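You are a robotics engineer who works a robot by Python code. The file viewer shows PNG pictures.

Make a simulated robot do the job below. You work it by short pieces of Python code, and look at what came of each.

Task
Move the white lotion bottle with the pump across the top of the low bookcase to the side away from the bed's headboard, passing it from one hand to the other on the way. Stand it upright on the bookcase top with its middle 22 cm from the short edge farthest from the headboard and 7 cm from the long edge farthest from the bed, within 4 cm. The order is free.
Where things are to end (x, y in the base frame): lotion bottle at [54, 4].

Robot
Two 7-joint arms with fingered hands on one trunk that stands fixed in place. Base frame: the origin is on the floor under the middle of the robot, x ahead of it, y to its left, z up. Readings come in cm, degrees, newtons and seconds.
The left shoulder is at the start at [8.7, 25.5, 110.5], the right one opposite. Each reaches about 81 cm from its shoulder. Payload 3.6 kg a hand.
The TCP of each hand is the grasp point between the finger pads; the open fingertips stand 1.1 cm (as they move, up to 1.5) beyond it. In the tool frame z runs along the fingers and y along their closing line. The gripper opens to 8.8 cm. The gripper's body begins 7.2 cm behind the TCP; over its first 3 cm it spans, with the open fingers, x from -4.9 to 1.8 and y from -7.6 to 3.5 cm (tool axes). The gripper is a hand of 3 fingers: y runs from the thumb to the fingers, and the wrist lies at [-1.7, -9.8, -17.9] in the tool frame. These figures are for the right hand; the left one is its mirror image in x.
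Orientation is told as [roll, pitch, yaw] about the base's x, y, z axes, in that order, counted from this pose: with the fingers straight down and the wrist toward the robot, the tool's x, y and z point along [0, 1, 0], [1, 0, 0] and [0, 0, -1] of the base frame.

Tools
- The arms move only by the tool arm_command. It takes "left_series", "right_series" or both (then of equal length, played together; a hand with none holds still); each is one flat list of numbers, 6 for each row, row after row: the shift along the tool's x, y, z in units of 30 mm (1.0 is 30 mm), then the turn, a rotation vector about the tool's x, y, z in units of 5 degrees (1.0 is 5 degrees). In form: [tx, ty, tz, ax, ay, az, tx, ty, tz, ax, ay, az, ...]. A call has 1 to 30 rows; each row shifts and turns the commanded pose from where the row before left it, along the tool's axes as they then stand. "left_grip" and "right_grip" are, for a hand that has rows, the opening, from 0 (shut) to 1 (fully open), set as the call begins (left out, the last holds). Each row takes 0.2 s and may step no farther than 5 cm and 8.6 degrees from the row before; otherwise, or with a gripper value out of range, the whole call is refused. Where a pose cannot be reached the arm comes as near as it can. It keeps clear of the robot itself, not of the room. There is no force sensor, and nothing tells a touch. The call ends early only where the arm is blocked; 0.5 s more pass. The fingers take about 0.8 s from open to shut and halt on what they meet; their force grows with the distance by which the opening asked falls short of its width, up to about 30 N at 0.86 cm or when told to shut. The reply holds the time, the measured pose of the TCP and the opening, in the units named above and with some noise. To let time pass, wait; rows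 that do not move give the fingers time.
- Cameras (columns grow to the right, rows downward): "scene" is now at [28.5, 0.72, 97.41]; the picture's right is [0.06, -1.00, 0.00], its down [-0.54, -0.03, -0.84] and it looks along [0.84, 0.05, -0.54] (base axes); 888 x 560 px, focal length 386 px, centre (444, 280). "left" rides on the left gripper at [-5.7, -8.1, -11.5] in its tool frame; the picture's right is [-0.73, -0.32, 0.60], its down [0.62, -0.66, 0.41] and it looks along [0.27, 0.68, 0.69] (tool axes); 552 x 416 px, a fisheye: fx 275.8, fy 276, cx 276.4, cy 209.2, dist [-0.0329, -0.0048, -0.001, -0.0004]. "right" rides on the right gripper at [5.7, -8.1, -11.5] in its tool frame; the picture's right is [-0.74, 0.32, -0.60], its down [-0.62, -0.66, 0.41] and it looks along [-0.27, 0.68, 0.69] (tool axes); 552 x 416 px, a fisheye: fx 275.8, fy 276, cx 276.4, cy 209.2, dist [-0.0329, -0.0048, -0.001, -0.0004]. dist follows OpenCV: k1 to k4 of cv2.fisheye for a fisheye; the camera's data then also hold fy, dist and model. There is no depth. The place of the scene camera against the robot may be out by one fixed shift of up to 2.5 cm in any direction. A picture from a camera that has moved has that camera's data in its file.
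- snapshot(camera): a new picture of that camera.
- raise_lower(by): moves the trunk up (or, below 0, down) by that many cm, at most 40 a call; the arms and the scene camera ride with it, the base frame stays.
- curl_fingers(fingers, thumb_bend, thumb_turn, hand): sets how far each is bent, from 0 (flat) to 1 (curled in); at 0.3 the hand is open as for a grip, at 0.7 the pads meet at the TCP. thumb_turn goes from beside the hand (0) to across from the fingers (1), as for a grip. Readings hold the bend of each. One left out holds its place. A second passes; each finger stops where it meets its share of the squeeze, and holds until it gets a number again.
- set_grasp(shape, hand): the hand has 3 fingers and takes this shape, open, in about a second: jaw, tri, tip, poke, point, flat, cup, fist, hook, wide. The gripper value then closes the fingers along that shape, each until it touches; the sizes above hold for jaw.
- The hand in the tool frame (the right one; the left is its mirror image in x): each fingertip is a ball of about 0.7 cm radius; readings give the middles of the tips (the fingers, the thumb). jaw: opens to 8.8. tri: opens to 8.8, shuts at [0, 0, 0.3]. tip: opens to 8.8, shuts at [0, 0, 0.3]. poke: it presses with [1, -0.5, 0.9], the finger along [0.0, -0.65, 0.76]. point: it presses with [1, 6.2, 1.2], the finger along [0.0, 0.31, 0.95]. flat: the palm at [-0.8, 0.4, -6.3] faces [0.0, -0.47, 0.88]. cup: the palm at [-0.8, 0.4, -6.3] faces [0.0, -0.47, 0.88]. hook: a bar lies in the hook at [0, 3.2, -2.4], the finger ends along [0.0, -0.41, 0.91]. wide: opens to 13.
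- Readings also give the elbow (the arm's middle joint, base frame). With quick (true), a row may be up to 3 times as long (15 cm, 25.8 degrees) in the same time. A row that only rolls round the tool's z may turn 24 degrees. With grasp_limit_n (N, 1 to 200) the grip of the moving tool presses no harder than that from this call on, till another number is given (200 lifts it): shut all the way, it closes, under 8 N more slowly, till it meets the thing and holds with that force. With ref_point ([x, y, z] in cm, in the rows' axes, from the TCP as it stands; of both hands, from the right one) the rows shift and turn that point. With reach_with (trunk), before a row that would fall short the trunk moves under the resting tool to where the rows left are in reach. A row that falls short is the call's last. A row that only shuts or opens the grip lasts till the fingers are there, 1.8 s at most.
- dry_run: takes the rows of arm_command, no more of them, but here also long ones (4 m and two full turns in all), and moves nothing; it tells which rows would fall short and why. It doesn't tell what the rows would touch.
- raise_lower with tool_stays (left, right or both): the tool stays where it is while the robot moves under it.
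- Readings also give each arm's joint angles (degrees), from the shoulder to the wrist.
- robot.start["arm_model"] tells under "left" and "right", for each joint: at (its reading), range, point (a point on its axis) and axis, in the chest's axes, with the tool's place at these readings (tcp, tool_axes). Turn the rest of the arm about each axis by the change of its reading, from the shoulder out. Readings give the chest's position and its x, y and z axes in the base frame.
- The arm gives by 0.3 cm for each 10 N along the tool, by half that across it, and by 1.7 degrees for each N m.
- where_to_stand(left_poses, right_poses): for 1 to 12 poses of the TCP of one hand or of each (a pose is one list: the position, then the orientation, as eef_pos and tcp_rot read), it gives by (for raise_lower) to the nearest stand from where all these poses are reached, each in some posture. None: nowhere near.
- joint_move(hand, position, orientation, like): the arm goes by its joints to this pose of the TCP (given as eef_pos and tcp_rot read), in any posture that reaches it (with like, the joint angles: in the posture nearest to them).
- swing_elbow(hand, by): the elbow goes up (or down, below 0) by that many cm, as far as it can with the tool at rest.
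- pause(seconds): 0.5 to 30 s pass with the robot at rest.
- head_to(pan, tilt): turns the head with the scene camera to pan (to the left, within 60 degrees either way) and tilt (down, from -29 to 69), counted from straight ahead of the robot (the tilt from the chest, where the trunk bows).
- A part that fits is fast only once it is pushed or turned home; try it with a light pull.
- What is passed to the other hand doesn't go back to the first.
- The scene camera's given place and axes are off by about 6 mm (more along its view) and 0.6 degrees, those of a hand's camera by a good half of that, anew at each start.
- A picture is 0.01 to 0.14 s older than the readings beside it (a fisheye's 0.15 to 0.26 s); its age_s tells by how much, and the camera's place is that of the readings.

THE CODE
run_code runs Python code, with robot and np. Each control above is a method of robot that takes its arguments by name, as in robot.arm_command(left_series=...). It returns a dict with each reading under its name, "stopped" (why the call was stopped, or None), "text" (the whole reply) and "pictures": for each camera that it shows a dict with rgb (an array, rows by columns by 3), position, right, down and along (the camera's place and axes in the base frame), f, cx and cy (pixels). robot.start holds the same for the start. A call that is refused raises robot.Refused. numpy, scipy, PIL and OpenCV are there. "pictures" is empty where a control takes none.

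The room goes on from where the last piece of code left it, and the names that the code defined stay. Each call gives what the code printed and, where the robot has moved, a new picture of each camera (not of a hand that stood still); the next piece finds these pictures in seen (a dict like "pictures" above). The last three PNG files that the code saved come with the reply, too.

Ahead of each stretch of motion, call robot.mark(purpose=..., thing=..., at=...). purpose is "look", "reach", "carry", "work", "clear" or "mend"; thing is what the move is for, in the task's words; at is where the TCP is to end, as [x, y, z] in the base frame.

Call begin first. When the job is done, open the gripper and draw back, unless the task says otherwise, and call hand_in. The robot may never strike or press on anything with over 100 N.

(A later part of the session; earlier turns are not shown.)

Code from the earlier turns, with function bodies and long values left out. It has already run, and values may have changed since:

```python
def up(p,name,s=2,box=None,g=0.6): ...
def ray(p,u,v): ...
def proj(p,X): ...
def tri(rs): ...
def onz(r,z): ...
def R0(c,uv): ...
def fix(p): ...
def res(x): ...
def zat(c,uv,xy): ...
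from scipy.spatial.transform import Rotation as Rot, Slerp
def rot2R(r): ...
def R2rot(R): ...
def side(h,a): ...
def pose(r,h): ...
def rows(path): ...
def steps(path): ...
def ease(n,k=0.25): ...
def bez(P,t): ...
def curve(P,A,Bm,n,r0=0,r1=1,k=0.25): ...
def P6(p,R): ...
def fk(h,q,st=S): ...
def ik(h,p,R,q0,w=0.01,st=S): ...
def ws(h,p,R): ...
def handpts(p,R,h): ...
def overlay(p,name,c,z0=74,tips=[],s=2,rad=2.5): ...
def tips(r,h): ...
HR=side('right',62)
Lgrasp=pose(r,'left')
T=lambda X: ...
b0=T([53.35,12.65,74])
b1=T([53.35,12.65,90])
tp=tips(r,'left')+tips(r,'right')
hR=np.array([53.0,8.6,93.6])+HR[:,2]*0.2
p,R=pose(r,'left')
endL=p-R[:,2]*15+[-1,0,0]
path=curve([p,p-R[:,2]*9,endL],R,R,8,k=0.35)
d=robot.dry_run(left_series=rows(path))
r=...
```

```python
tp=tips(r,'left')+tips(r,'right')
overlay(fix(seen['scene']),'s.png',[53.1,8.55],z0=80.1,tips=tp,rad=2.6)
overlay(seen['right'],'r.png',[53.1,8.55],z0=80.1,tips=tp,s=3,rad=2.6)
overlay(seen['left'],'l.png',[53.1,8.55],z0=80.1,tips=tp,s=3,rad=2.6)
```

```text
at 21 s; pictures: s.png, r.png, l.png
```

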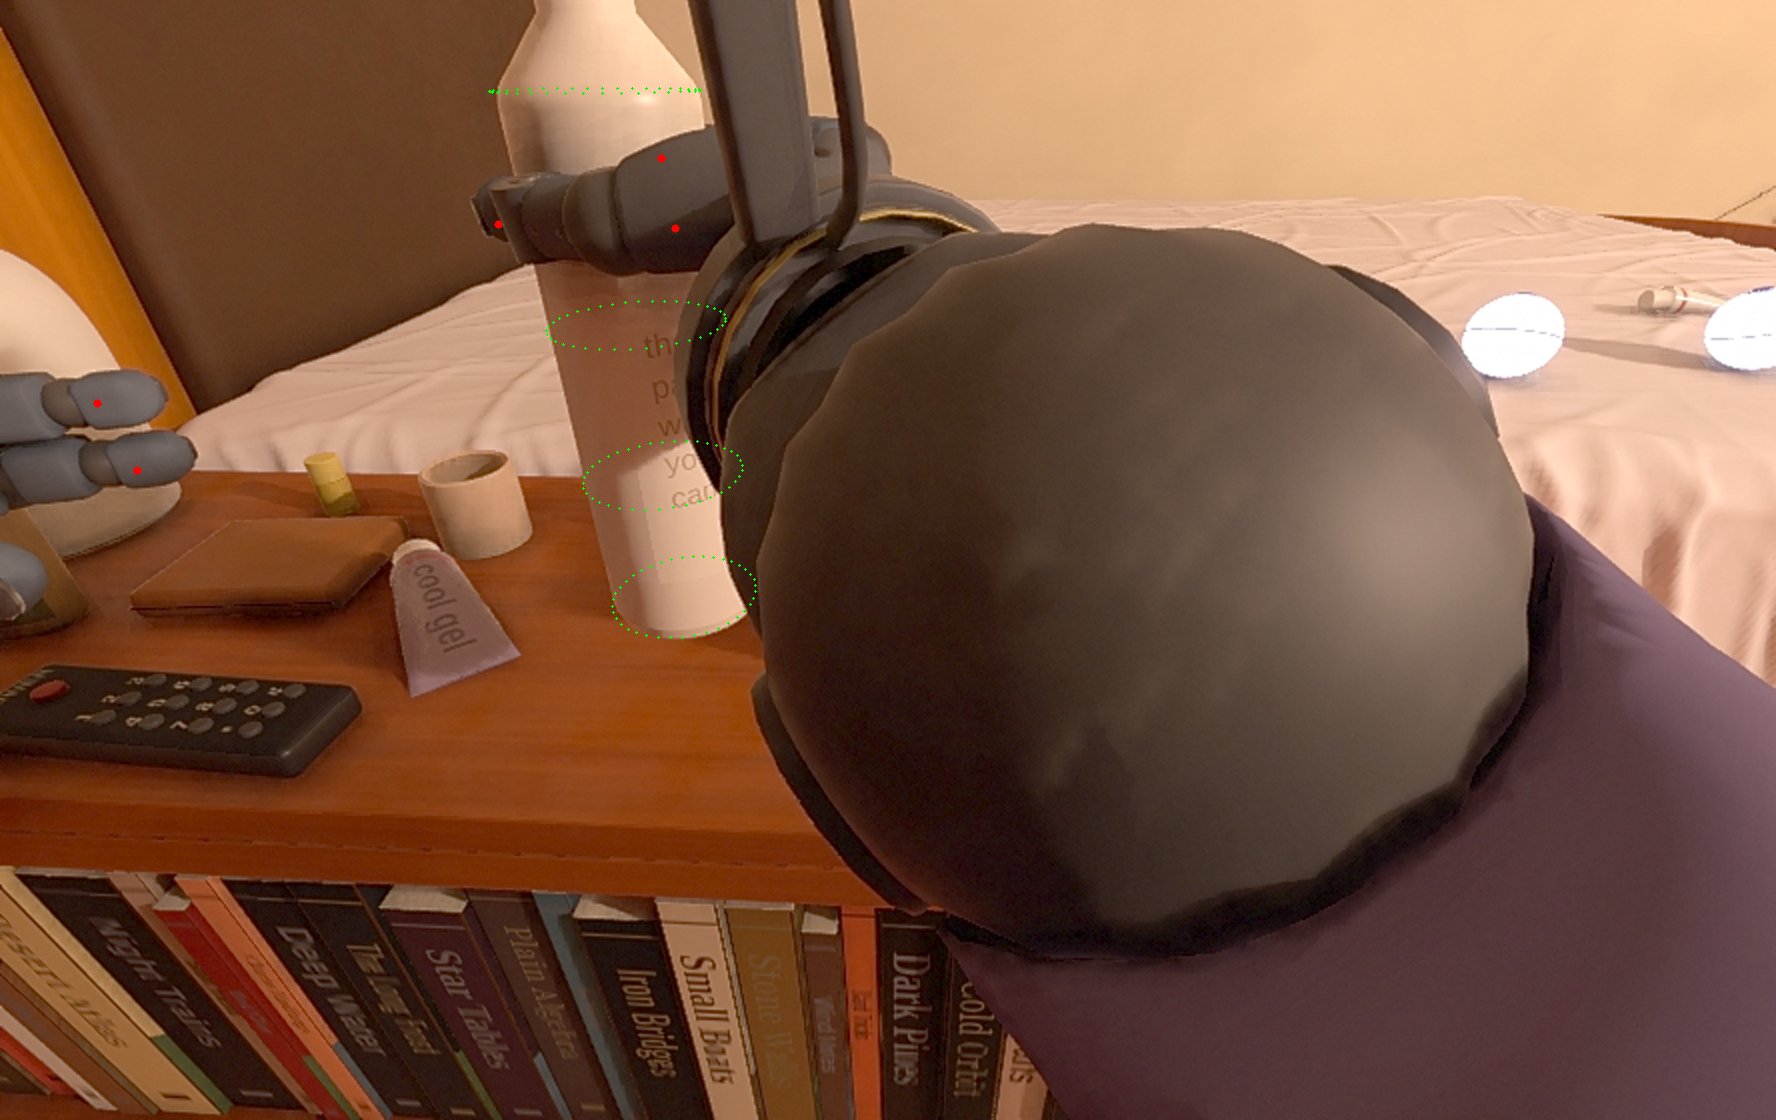

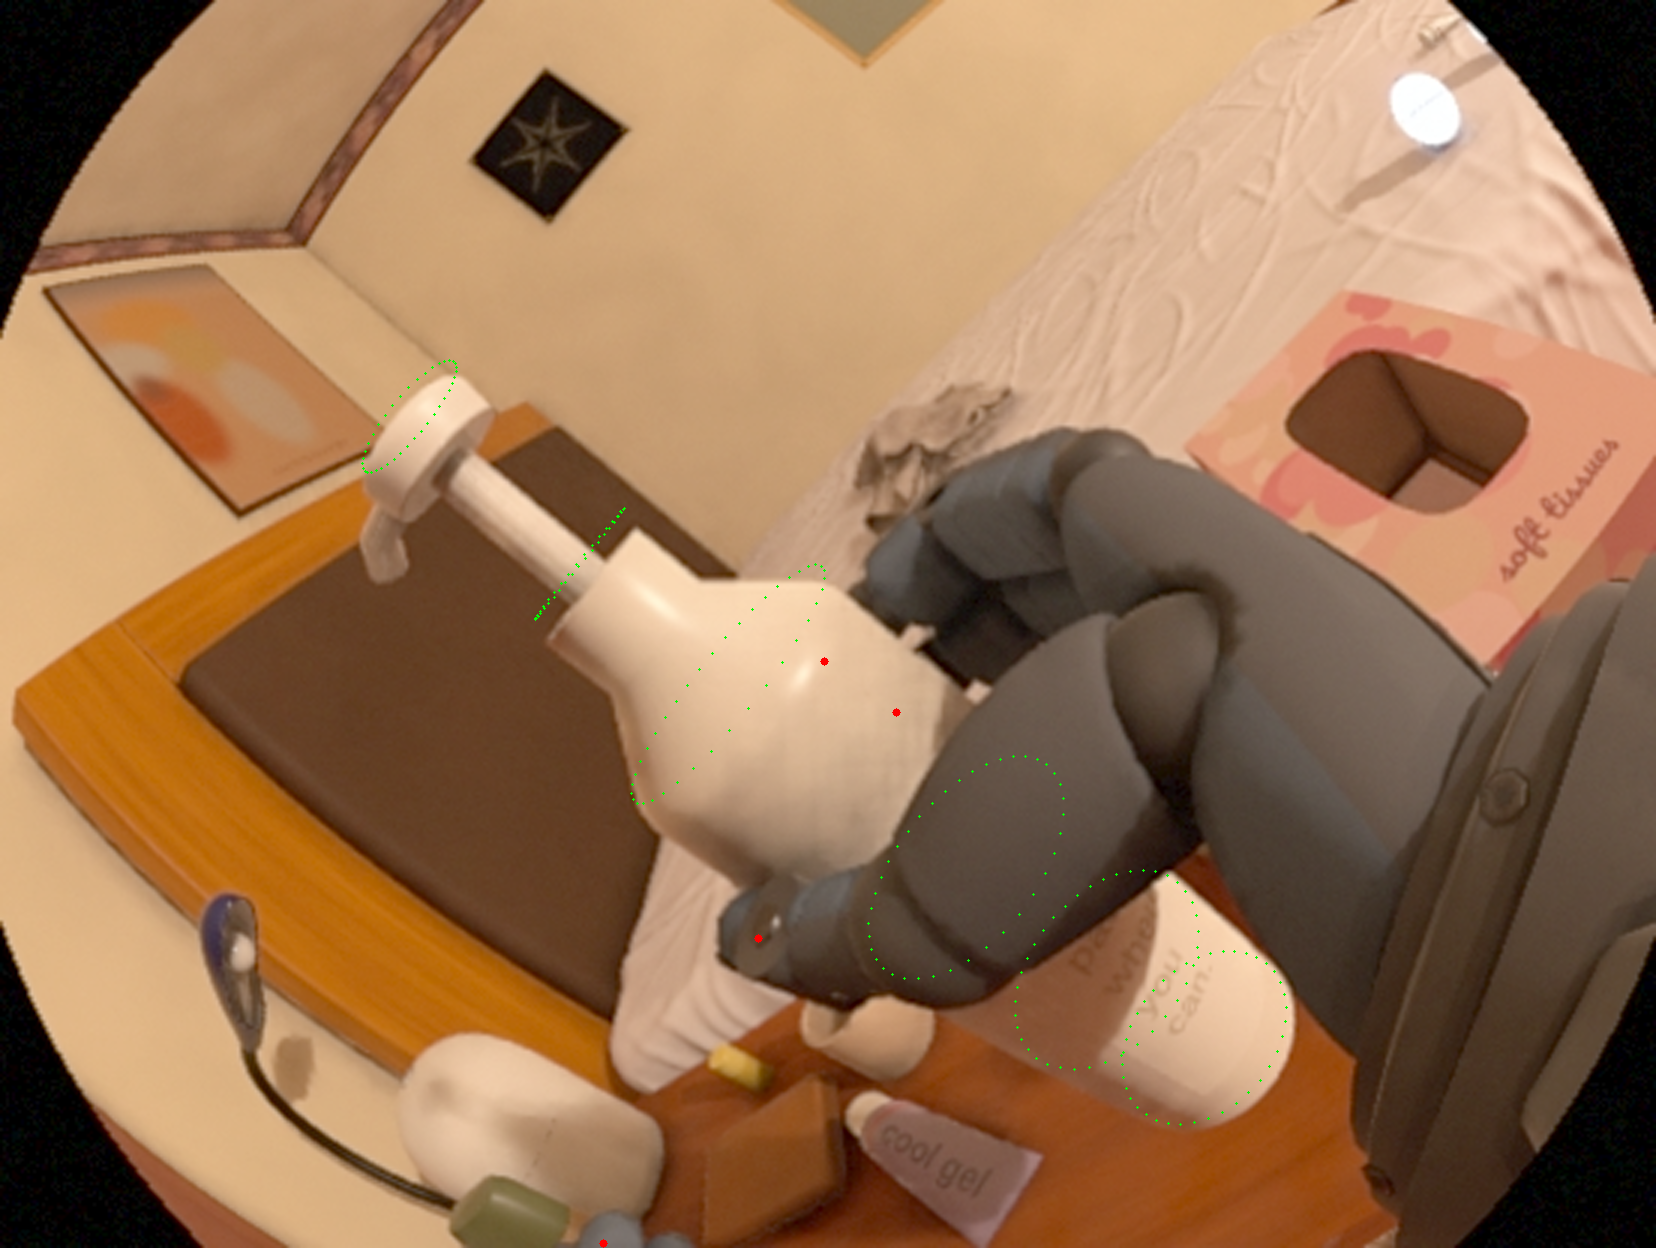

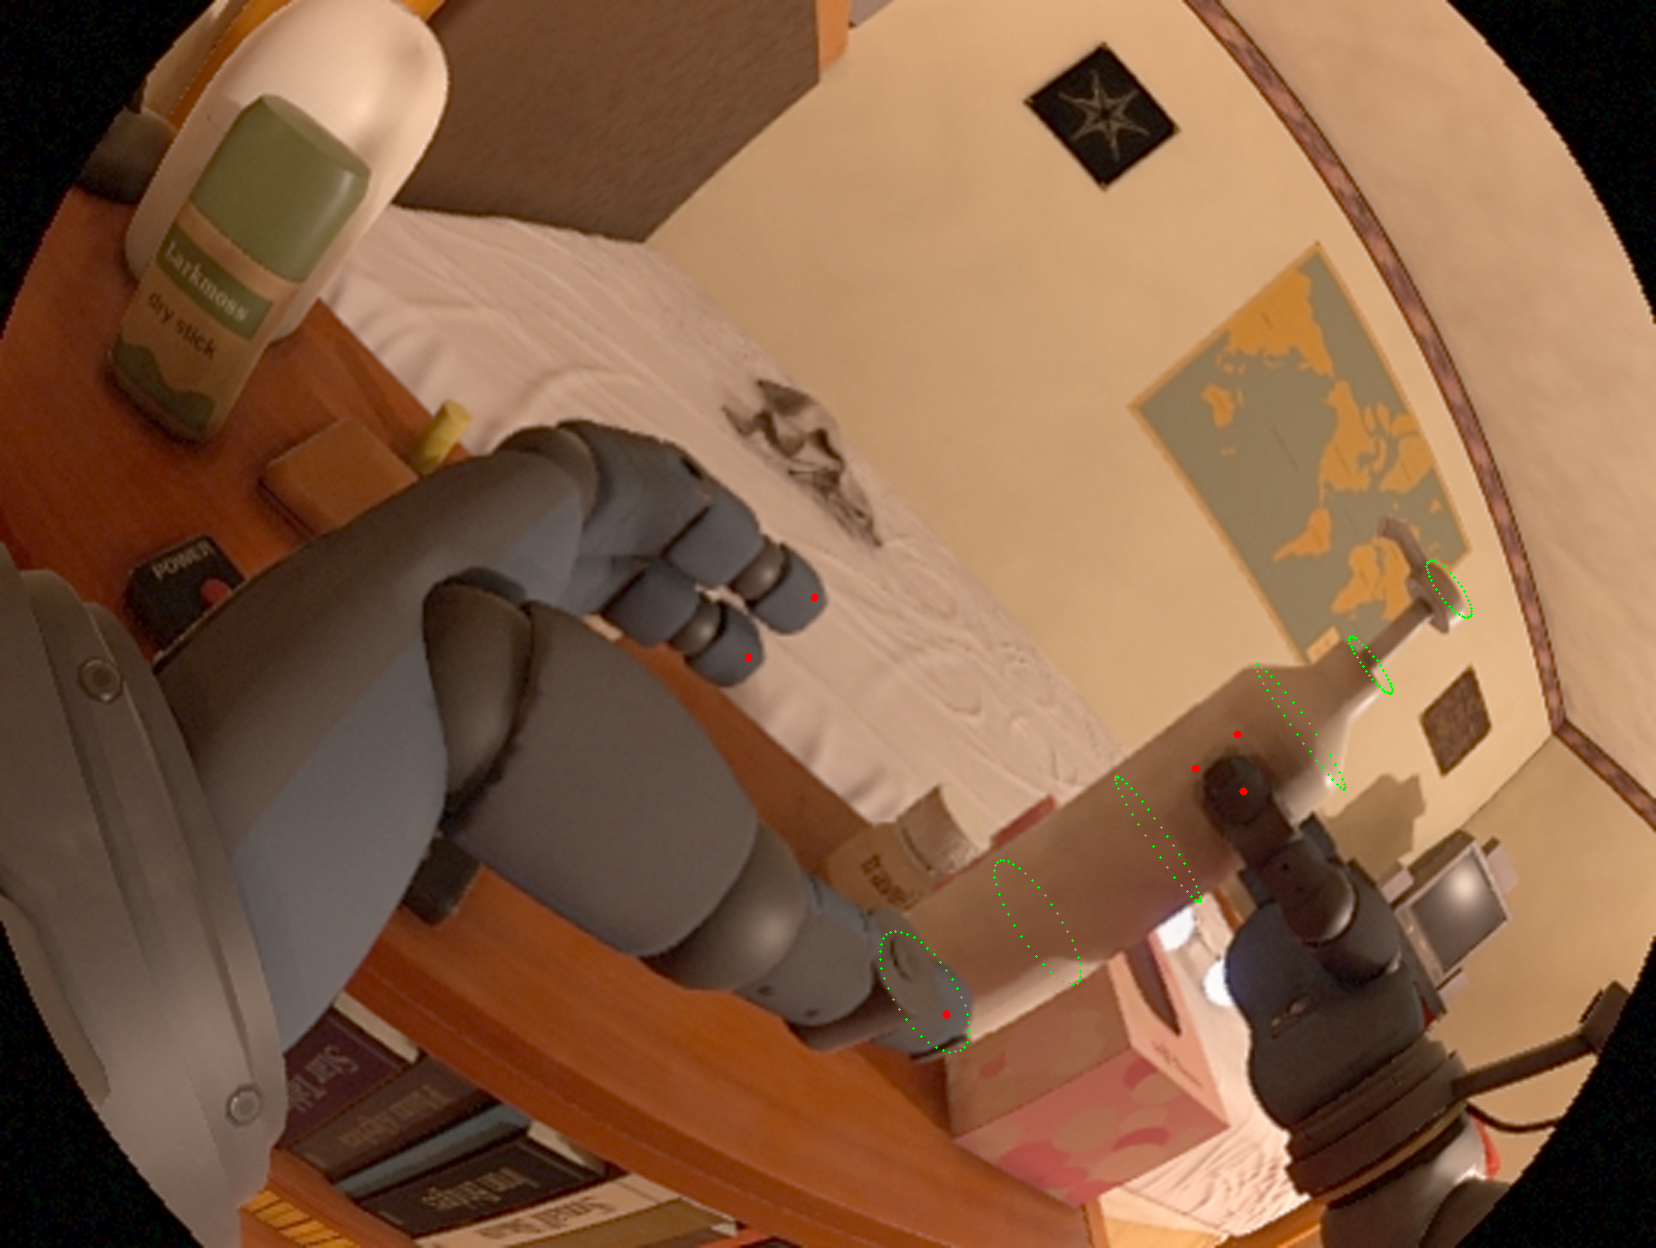

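```python
p,R=pose(r,'right')
off=R.T@(np.array([53.1,8.5,p[2]])-p)
PR=Rot.from_euler('z',-21,degrees=True).as_matrix()@R
goal=np.array([54.1,4.4,p[2]-6.15])-PR@off
print(goal,R2rot(PR))
path=curve([p,goal+[0,0,6],goal+[0,0,4.5],goal],R,PR,13,r0=0,r1=0.65,k=0.4)
print(steps(path),[np.round(x[0],1) for x in path])
back=goal-PR[:,2]*12+[0,0,2.5]
d=robot.dry_run(right_series=rows(path+[(back,PR)]));print(d['text'])
if 'every row' in d['text']:
    robot.mark(purpose='carry',thing='lotion bottle',at=[float(x) for x in goal])
    r=robot.arm_command(right_series=rows(path));print(r['text'])
```

```text
[54.21  4.84 87.14] [ 90.5  -0.3 -49.1]
(np.float64(0.9847920277088762), np.float64(3.6681222707423586)) [array([53. ,  9. , 93.3]), array([53.1,  8.7, 93.3]), array([53.3,  8.2, 93.2]), array([53.5,  7.5, 93.2]), array([53.7,  6.8, 93. ]), array([53.9,  6.1, 92.6]), array([54. ,  5.5, 92.2]), array([54.1,  5.2, 91.5]), array([54.2,  5. , 90.7]), array([54.2,  4.9, 89.7]), array([54.2,  4.8, 88.8]), array([54.2,  4.8, 88. ]), array([54.2,  4.8, 87.4]), array([54.2,  4.8, 87.1])]
every row is in reach
right fingertips at the last pose, as now bent (base frame): [[47.3, -5.1, 90.8], [47.3, -5.1, 88.8], [43.3, -0.6, 89.8]]
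time_s: 24.2
left_eef_pos: [45.43, 21.42, 87.42]
left_tcp_rot: [-89.7, 0.2, 27.9]
left_gripper_width: 7.78
left_shape: jaw
left_bend: [0.35, 0.35, 0.97]
left_fingertips: [[-1.08, 4.63, 0.35], [1.01, 4.61, 0.4], [-0.13, -4.67, 0.19]]
left_joint angles: [-12.9, 38.0, -7.7, 127.1, 3.1, -4.7, 117.4]
left_elbow: [1.84, 44.63, 86.64]
right_eef_pos: [54.17, 4.72, 87.3]
right_tcp_rot: [90.4, -0.5, -48.4]
right_gripper_width: 4.03
right_shape: jaw
right_bend: [0.51, 0.55, 0.99]
right_fingertips: [[0.99, 2.71, 0.33], [-0.95, 2.81, 0.24], [0.04, -3.12, 0.21]]
right_joint angles: [24.2, 0.6, -54.4, 98.0, -67.0, -53.7, 161.0]
right_elbow: [17.96, -23.61, 80.59]
right joints allow a turn about the tool's z of: [30.0, -350.0]
trunk travel left (down, up): [-25.0, 50.7]
chest position: [6.93, 0.18, 110.8]
chest axes: [[0.9843, -0.0002, -0.1765], [0.0, 1.0, -0.001], [0.1765, 0.001, 0.9843]]
head pan, tilt: [3.5, 32.5]
at 24 s; pictures: scene, right
```

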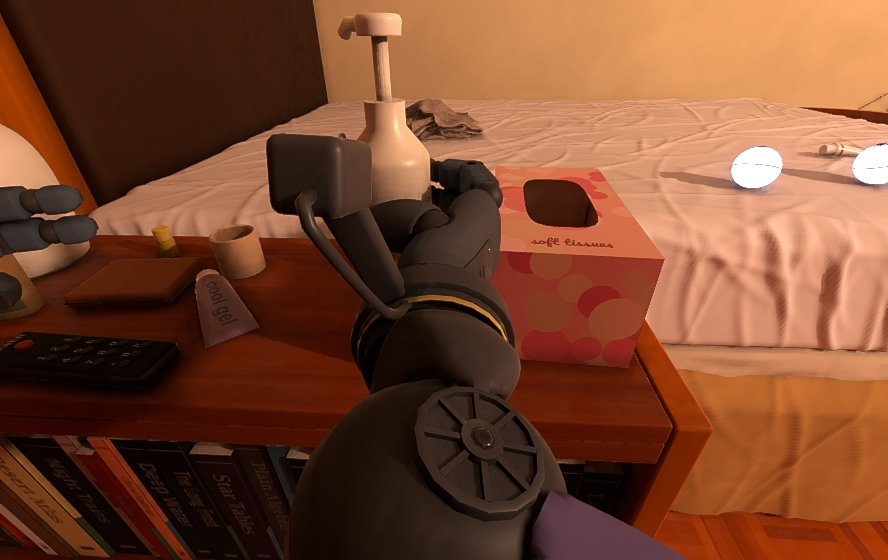

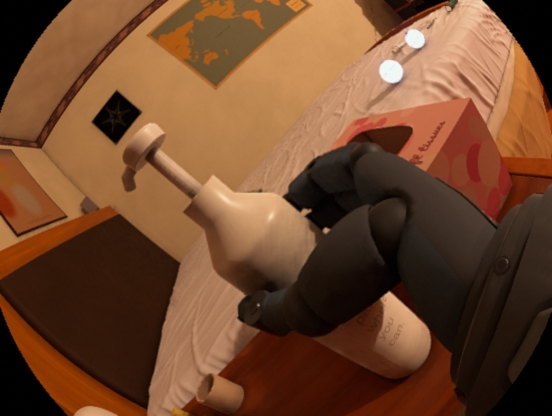

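```python
sl=robot.snapshot(camera='left')['pictures']['left']
tp=tips(r,'right')
overlay(fix(seen['scene']),'s.png',[54.1,4.35],tips=tp,rad=2.6)
overlay(sl,'l.png',[54.1,4.35],tips=tp,s=3,rad=2.6)
overlay(seen['right'],'r.png',[54.1,4.35],tips=tp,s=3,rad=2.6)
```

```text
at 24 s; pictures: s.png, l.png, r.png
```

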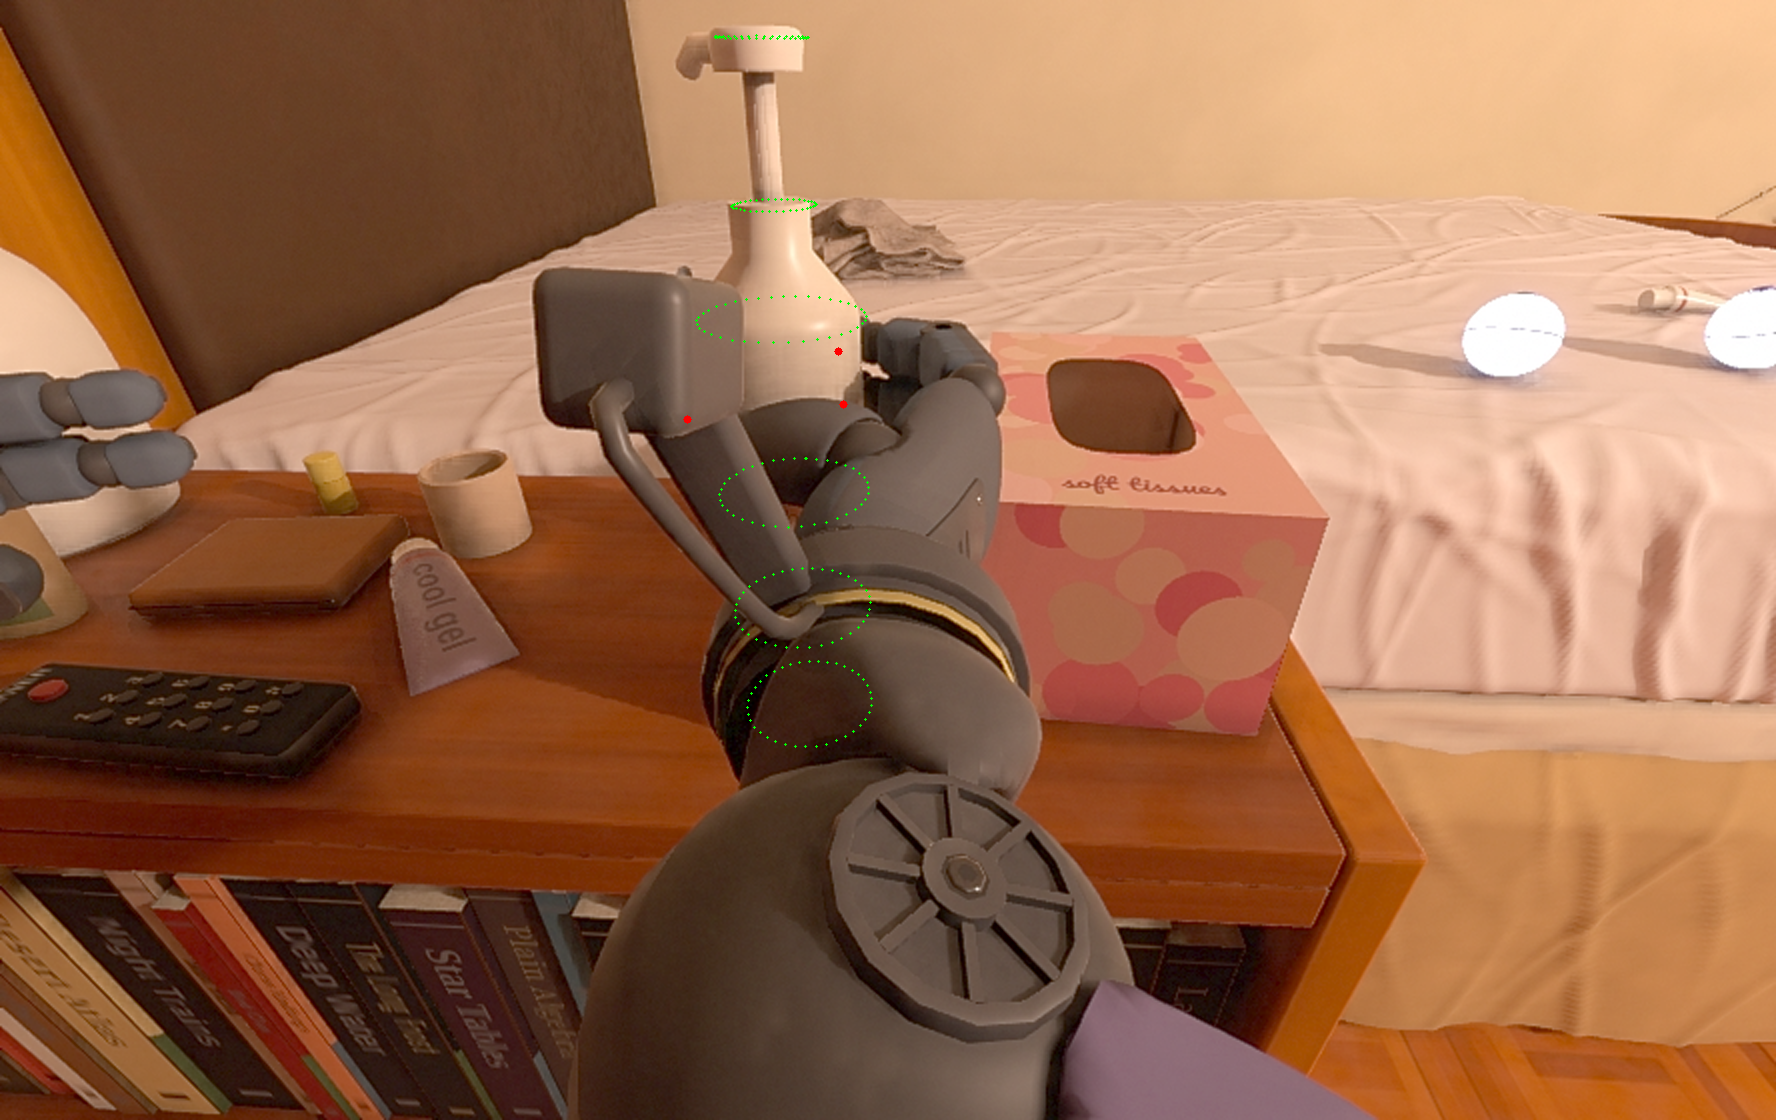

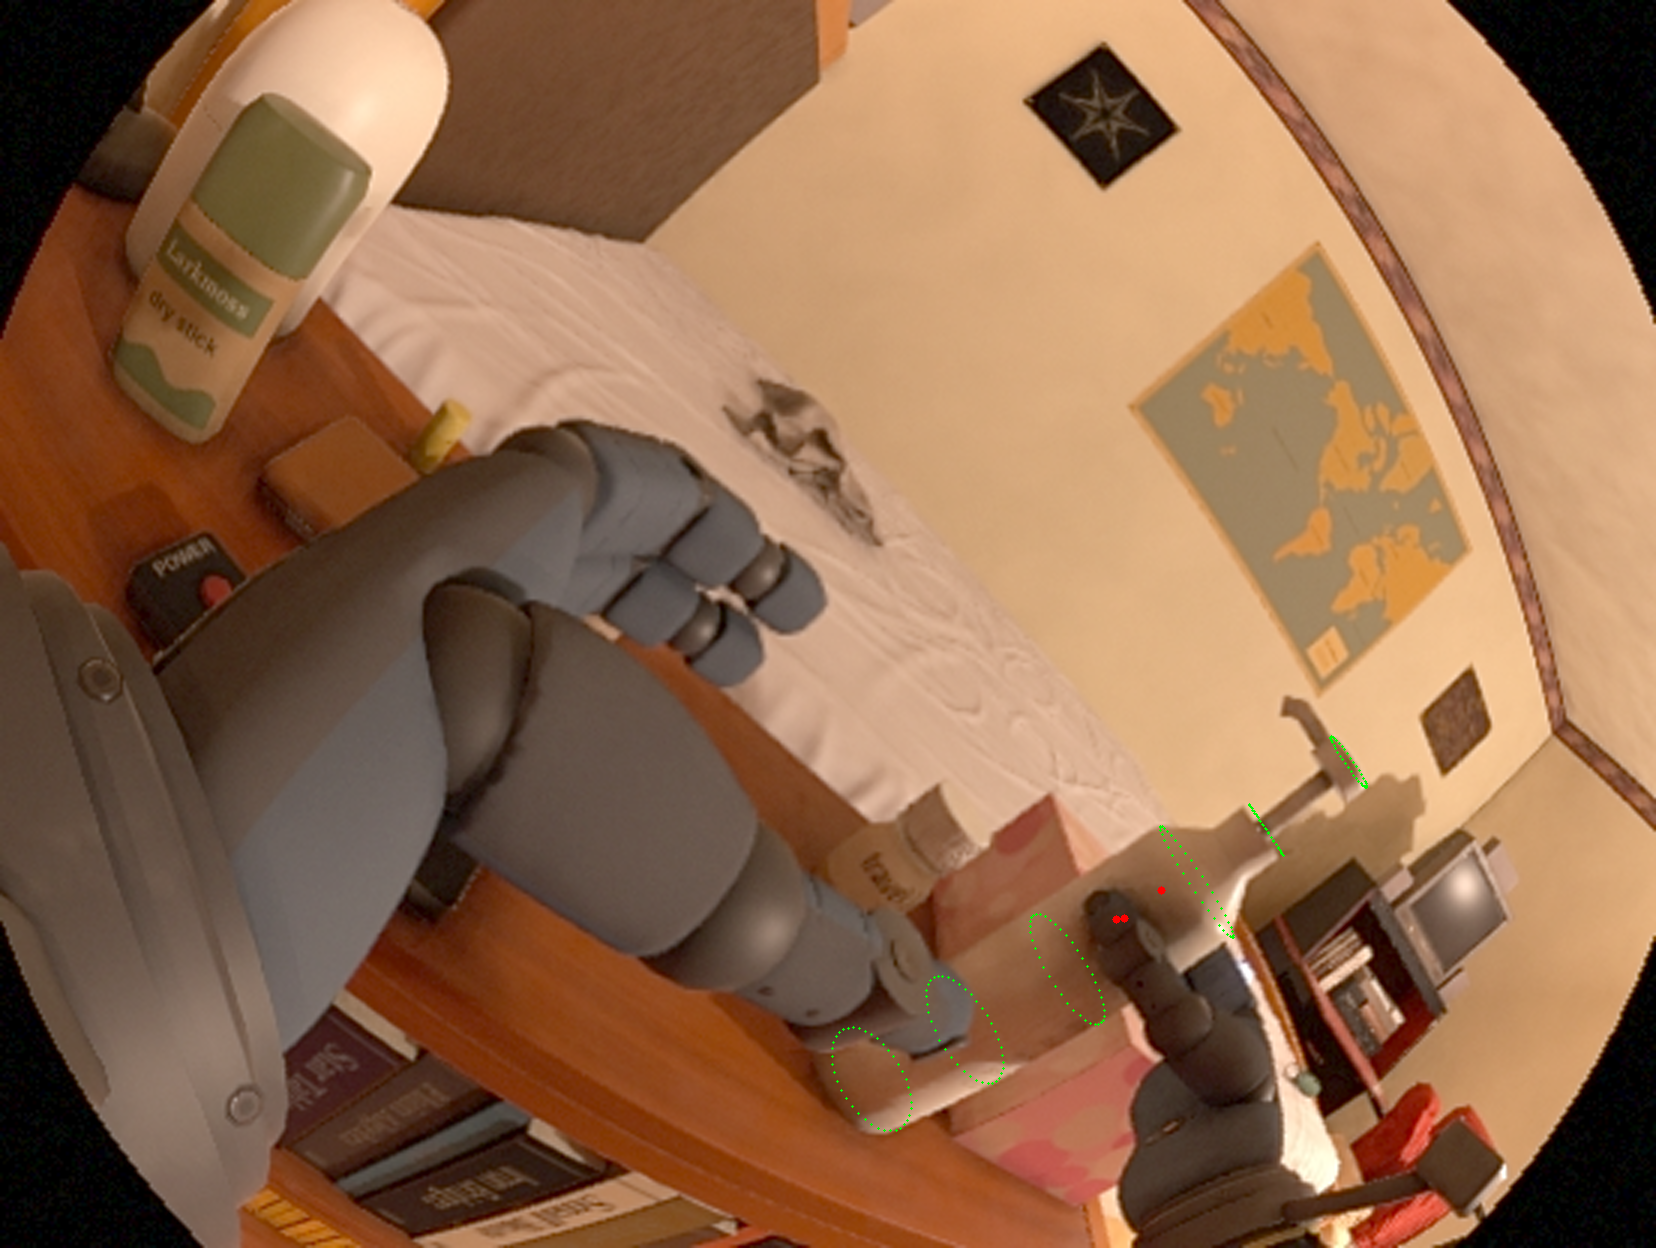

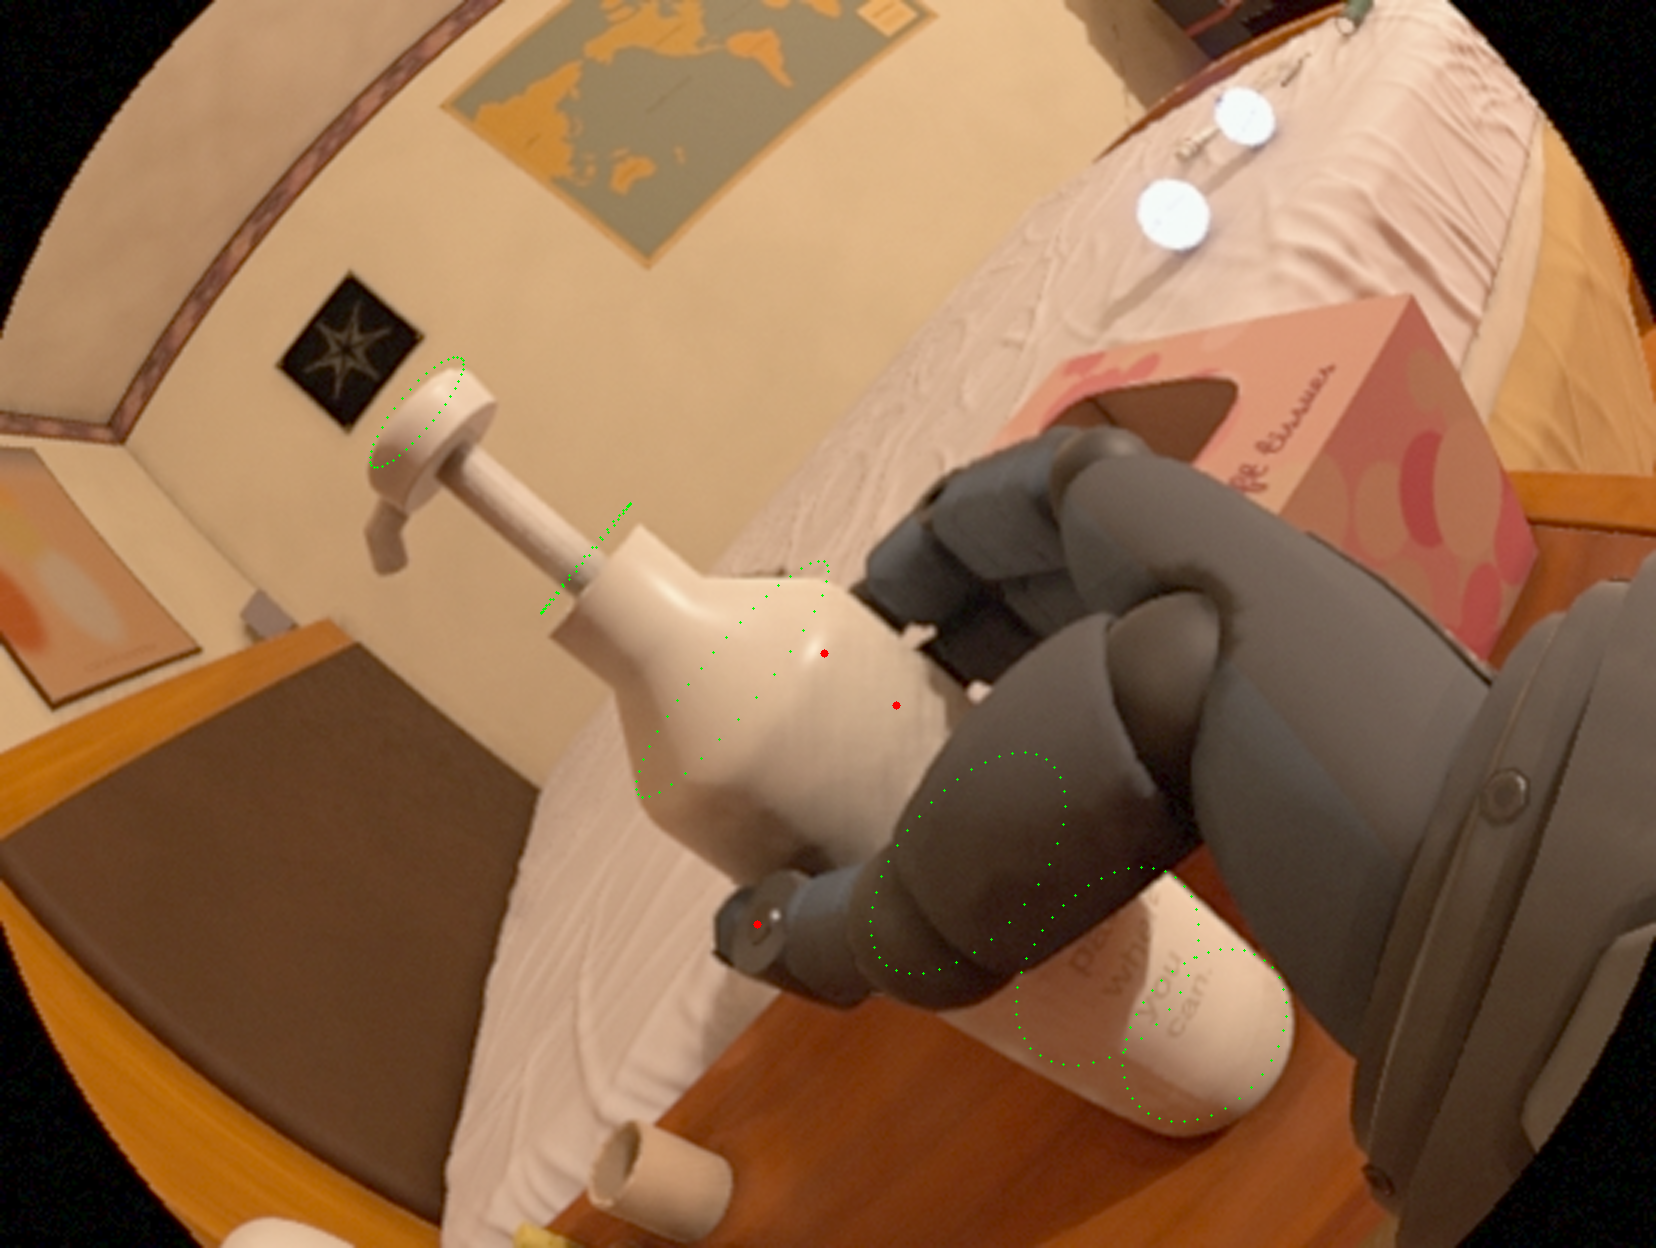

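```python
p,R=pose(r,'right')
endR=p-R[:,2]*14+[0,-4,4]
ER=side('right',52)
path=curve([p,p-R[:,2]*9+[0,0,2],endR],R,ER,10,r0=0.35,r1=1,k=0.35)
d=robot.dry_run(right_series=rows(path));print(d['text'],endR)
if 'every row' in d['text']:
    robot.mark(purpose='clear',thing='lotion bottle',at=[float(x) for x in endR])
    r=robot.arm_command(right_series=[0]*6,right_grip=0.95);print(r['right_gripper_width'],r['right_fingertips'],r['right_eef_pos'],r['stopped'])
    if r['right_gripper_width']>7.5:
        r=robot.arm_command(right_series=rows(path))
    print(r['text'])
```

```text
every row is in reach
right fingertips at the last pose, as now bent (base frame): [[46.1, -10.0, 92.3], [46.1, -10.0, 90.3], [41.4, -6.4, 91.4]] [43.7  -8.58 91.2 ]
8.58 [[1.02, 4.87, 0.42], [-1.03, 4.89, 0.41], [0.07, -5.03, 0.22]] [54.17, 4.69, 87.31] None
time_s: 27.8
left_eef_pos: [45.33, 21.38, 87.38]
left_tcp_rot: [-89.7, 0.1, 27.9]
left_gripper_width: 7.78
left_shape: jaw
left_bend: [0.35, 0.35, 0.97]
left_fingertips: [[-1.08, 4.63, 0.35], [1.01, 4.61, 0.4], [-0.13, -4.67, 0.19]]
left_joint angles: [-12.7, 38.0, -7.8, 127.0, 3.1, -4.8, 117.4]
left_elbow: [1.84, 44.63, 86.64]
right_eef_pos: [43.7, -8.47, 91.12]
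right_tcp_rot: [89.8, 0.3, -38.2]
right_gripper_width: 8.55
right_shape: jaw
right_bend: [0.32, 0.33, 0.97]
right_fingertips: [[1.02, 4.87, 0.42], [-1.03, 4.89, 0.41], [0.11, -4.9, 0.15]]
right_joint angles: [8.1, 32.5, -47.7, 136.5, -51.1, -48.2, 154.3]
right_elbow: [9.7, -40.35, 83.09]
right joints allow a turn about the tool's z of: [30.0, -270.0]
trunk travel left (down, up): [-25.0, 50.7]
chest position: [6.95, -0.04, 110.66]
chest axes: [[0.9844, 0.0, -0.1761], [0.0, 1.0, -0.0003], [0.1761, 0.0003, 0.9844]]
head pan, tilt: [3.5, 32.5]
at 28 s; pictures: scene, right
```

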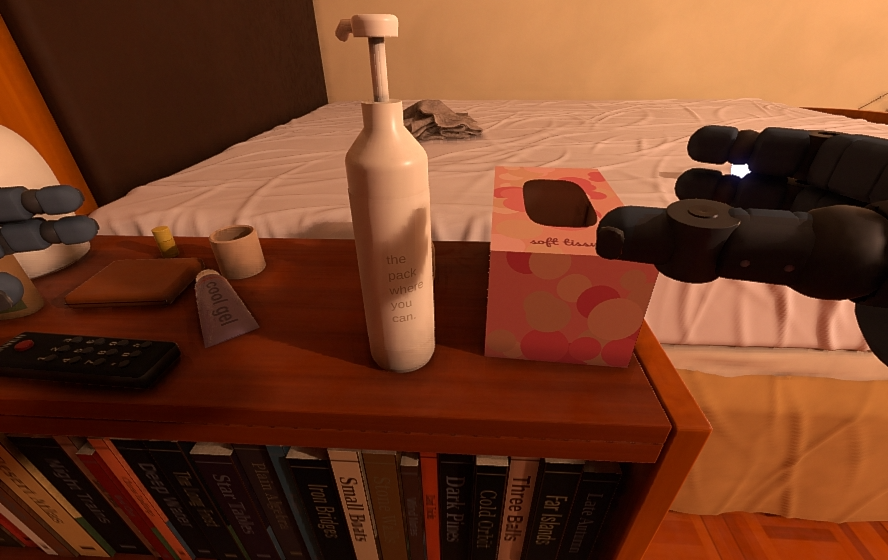

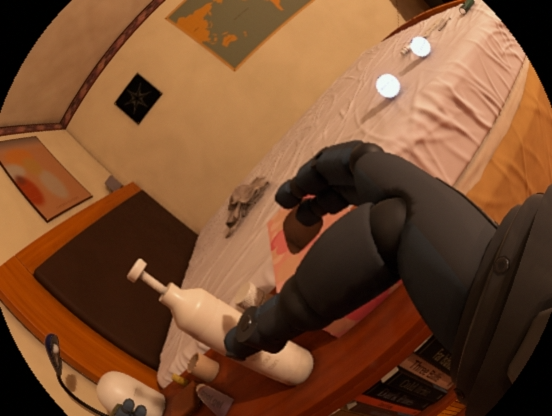

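```python
sc=fix(seen['scene'])
X,e=tri([ray(sc,381.5,101),ray(seen['right'],164,294)]);print('collar',X,e)
f=onz(ray(sc,404,373),74);print('base front',f)
c=onz(ray(sc,711.5,431),74);print('corner',c,'from short edge',X[1]-c[1],'from long edge',X[0]-c[0])
overlay(sc,'s.png',X[:2],rad=2.6)
```

```text
collar [53.06  4.38 93.27] [0.17, 0.17]
base front [51.54  3.99 74.  ]
corner [ 47.56 -17.47  74.  ] from short edge 21.848339134471757 from long edge 5.501367491873687
at 28 s; pictures: s.png
```

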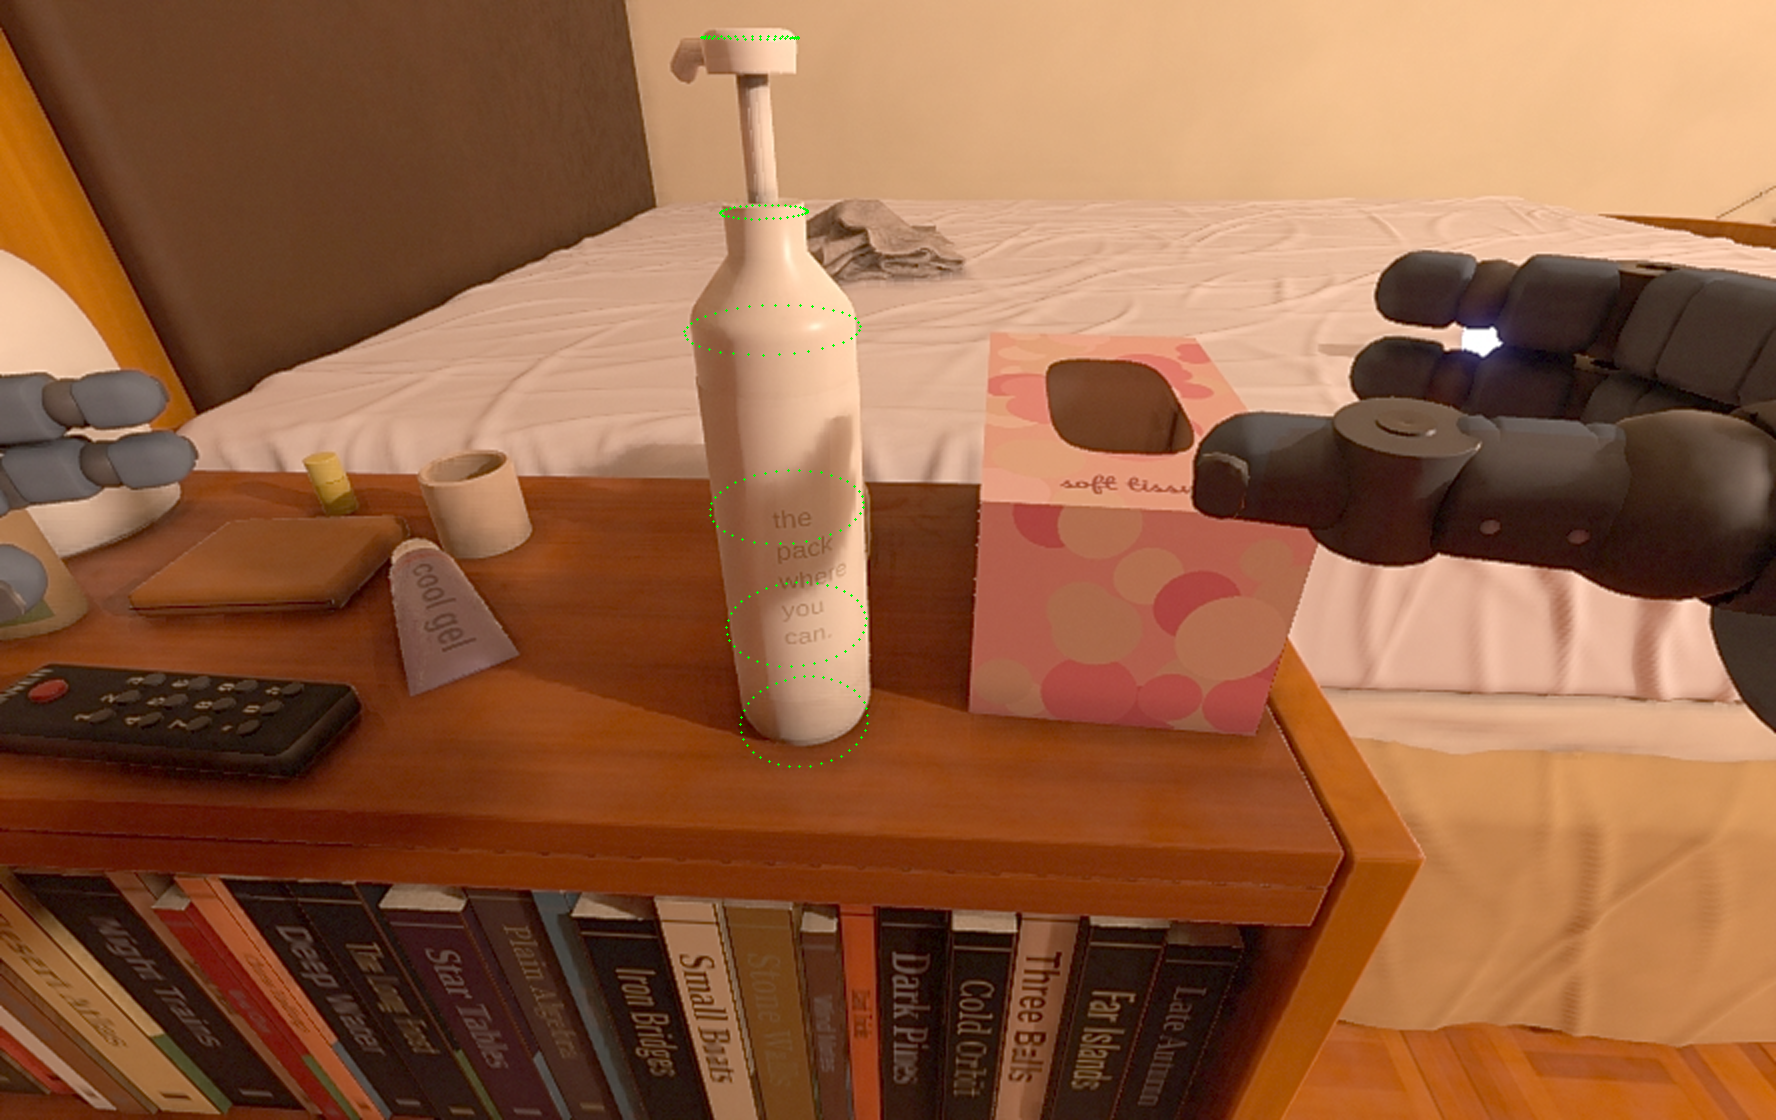

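Request:
hand_in()

```text
Handed in.
```

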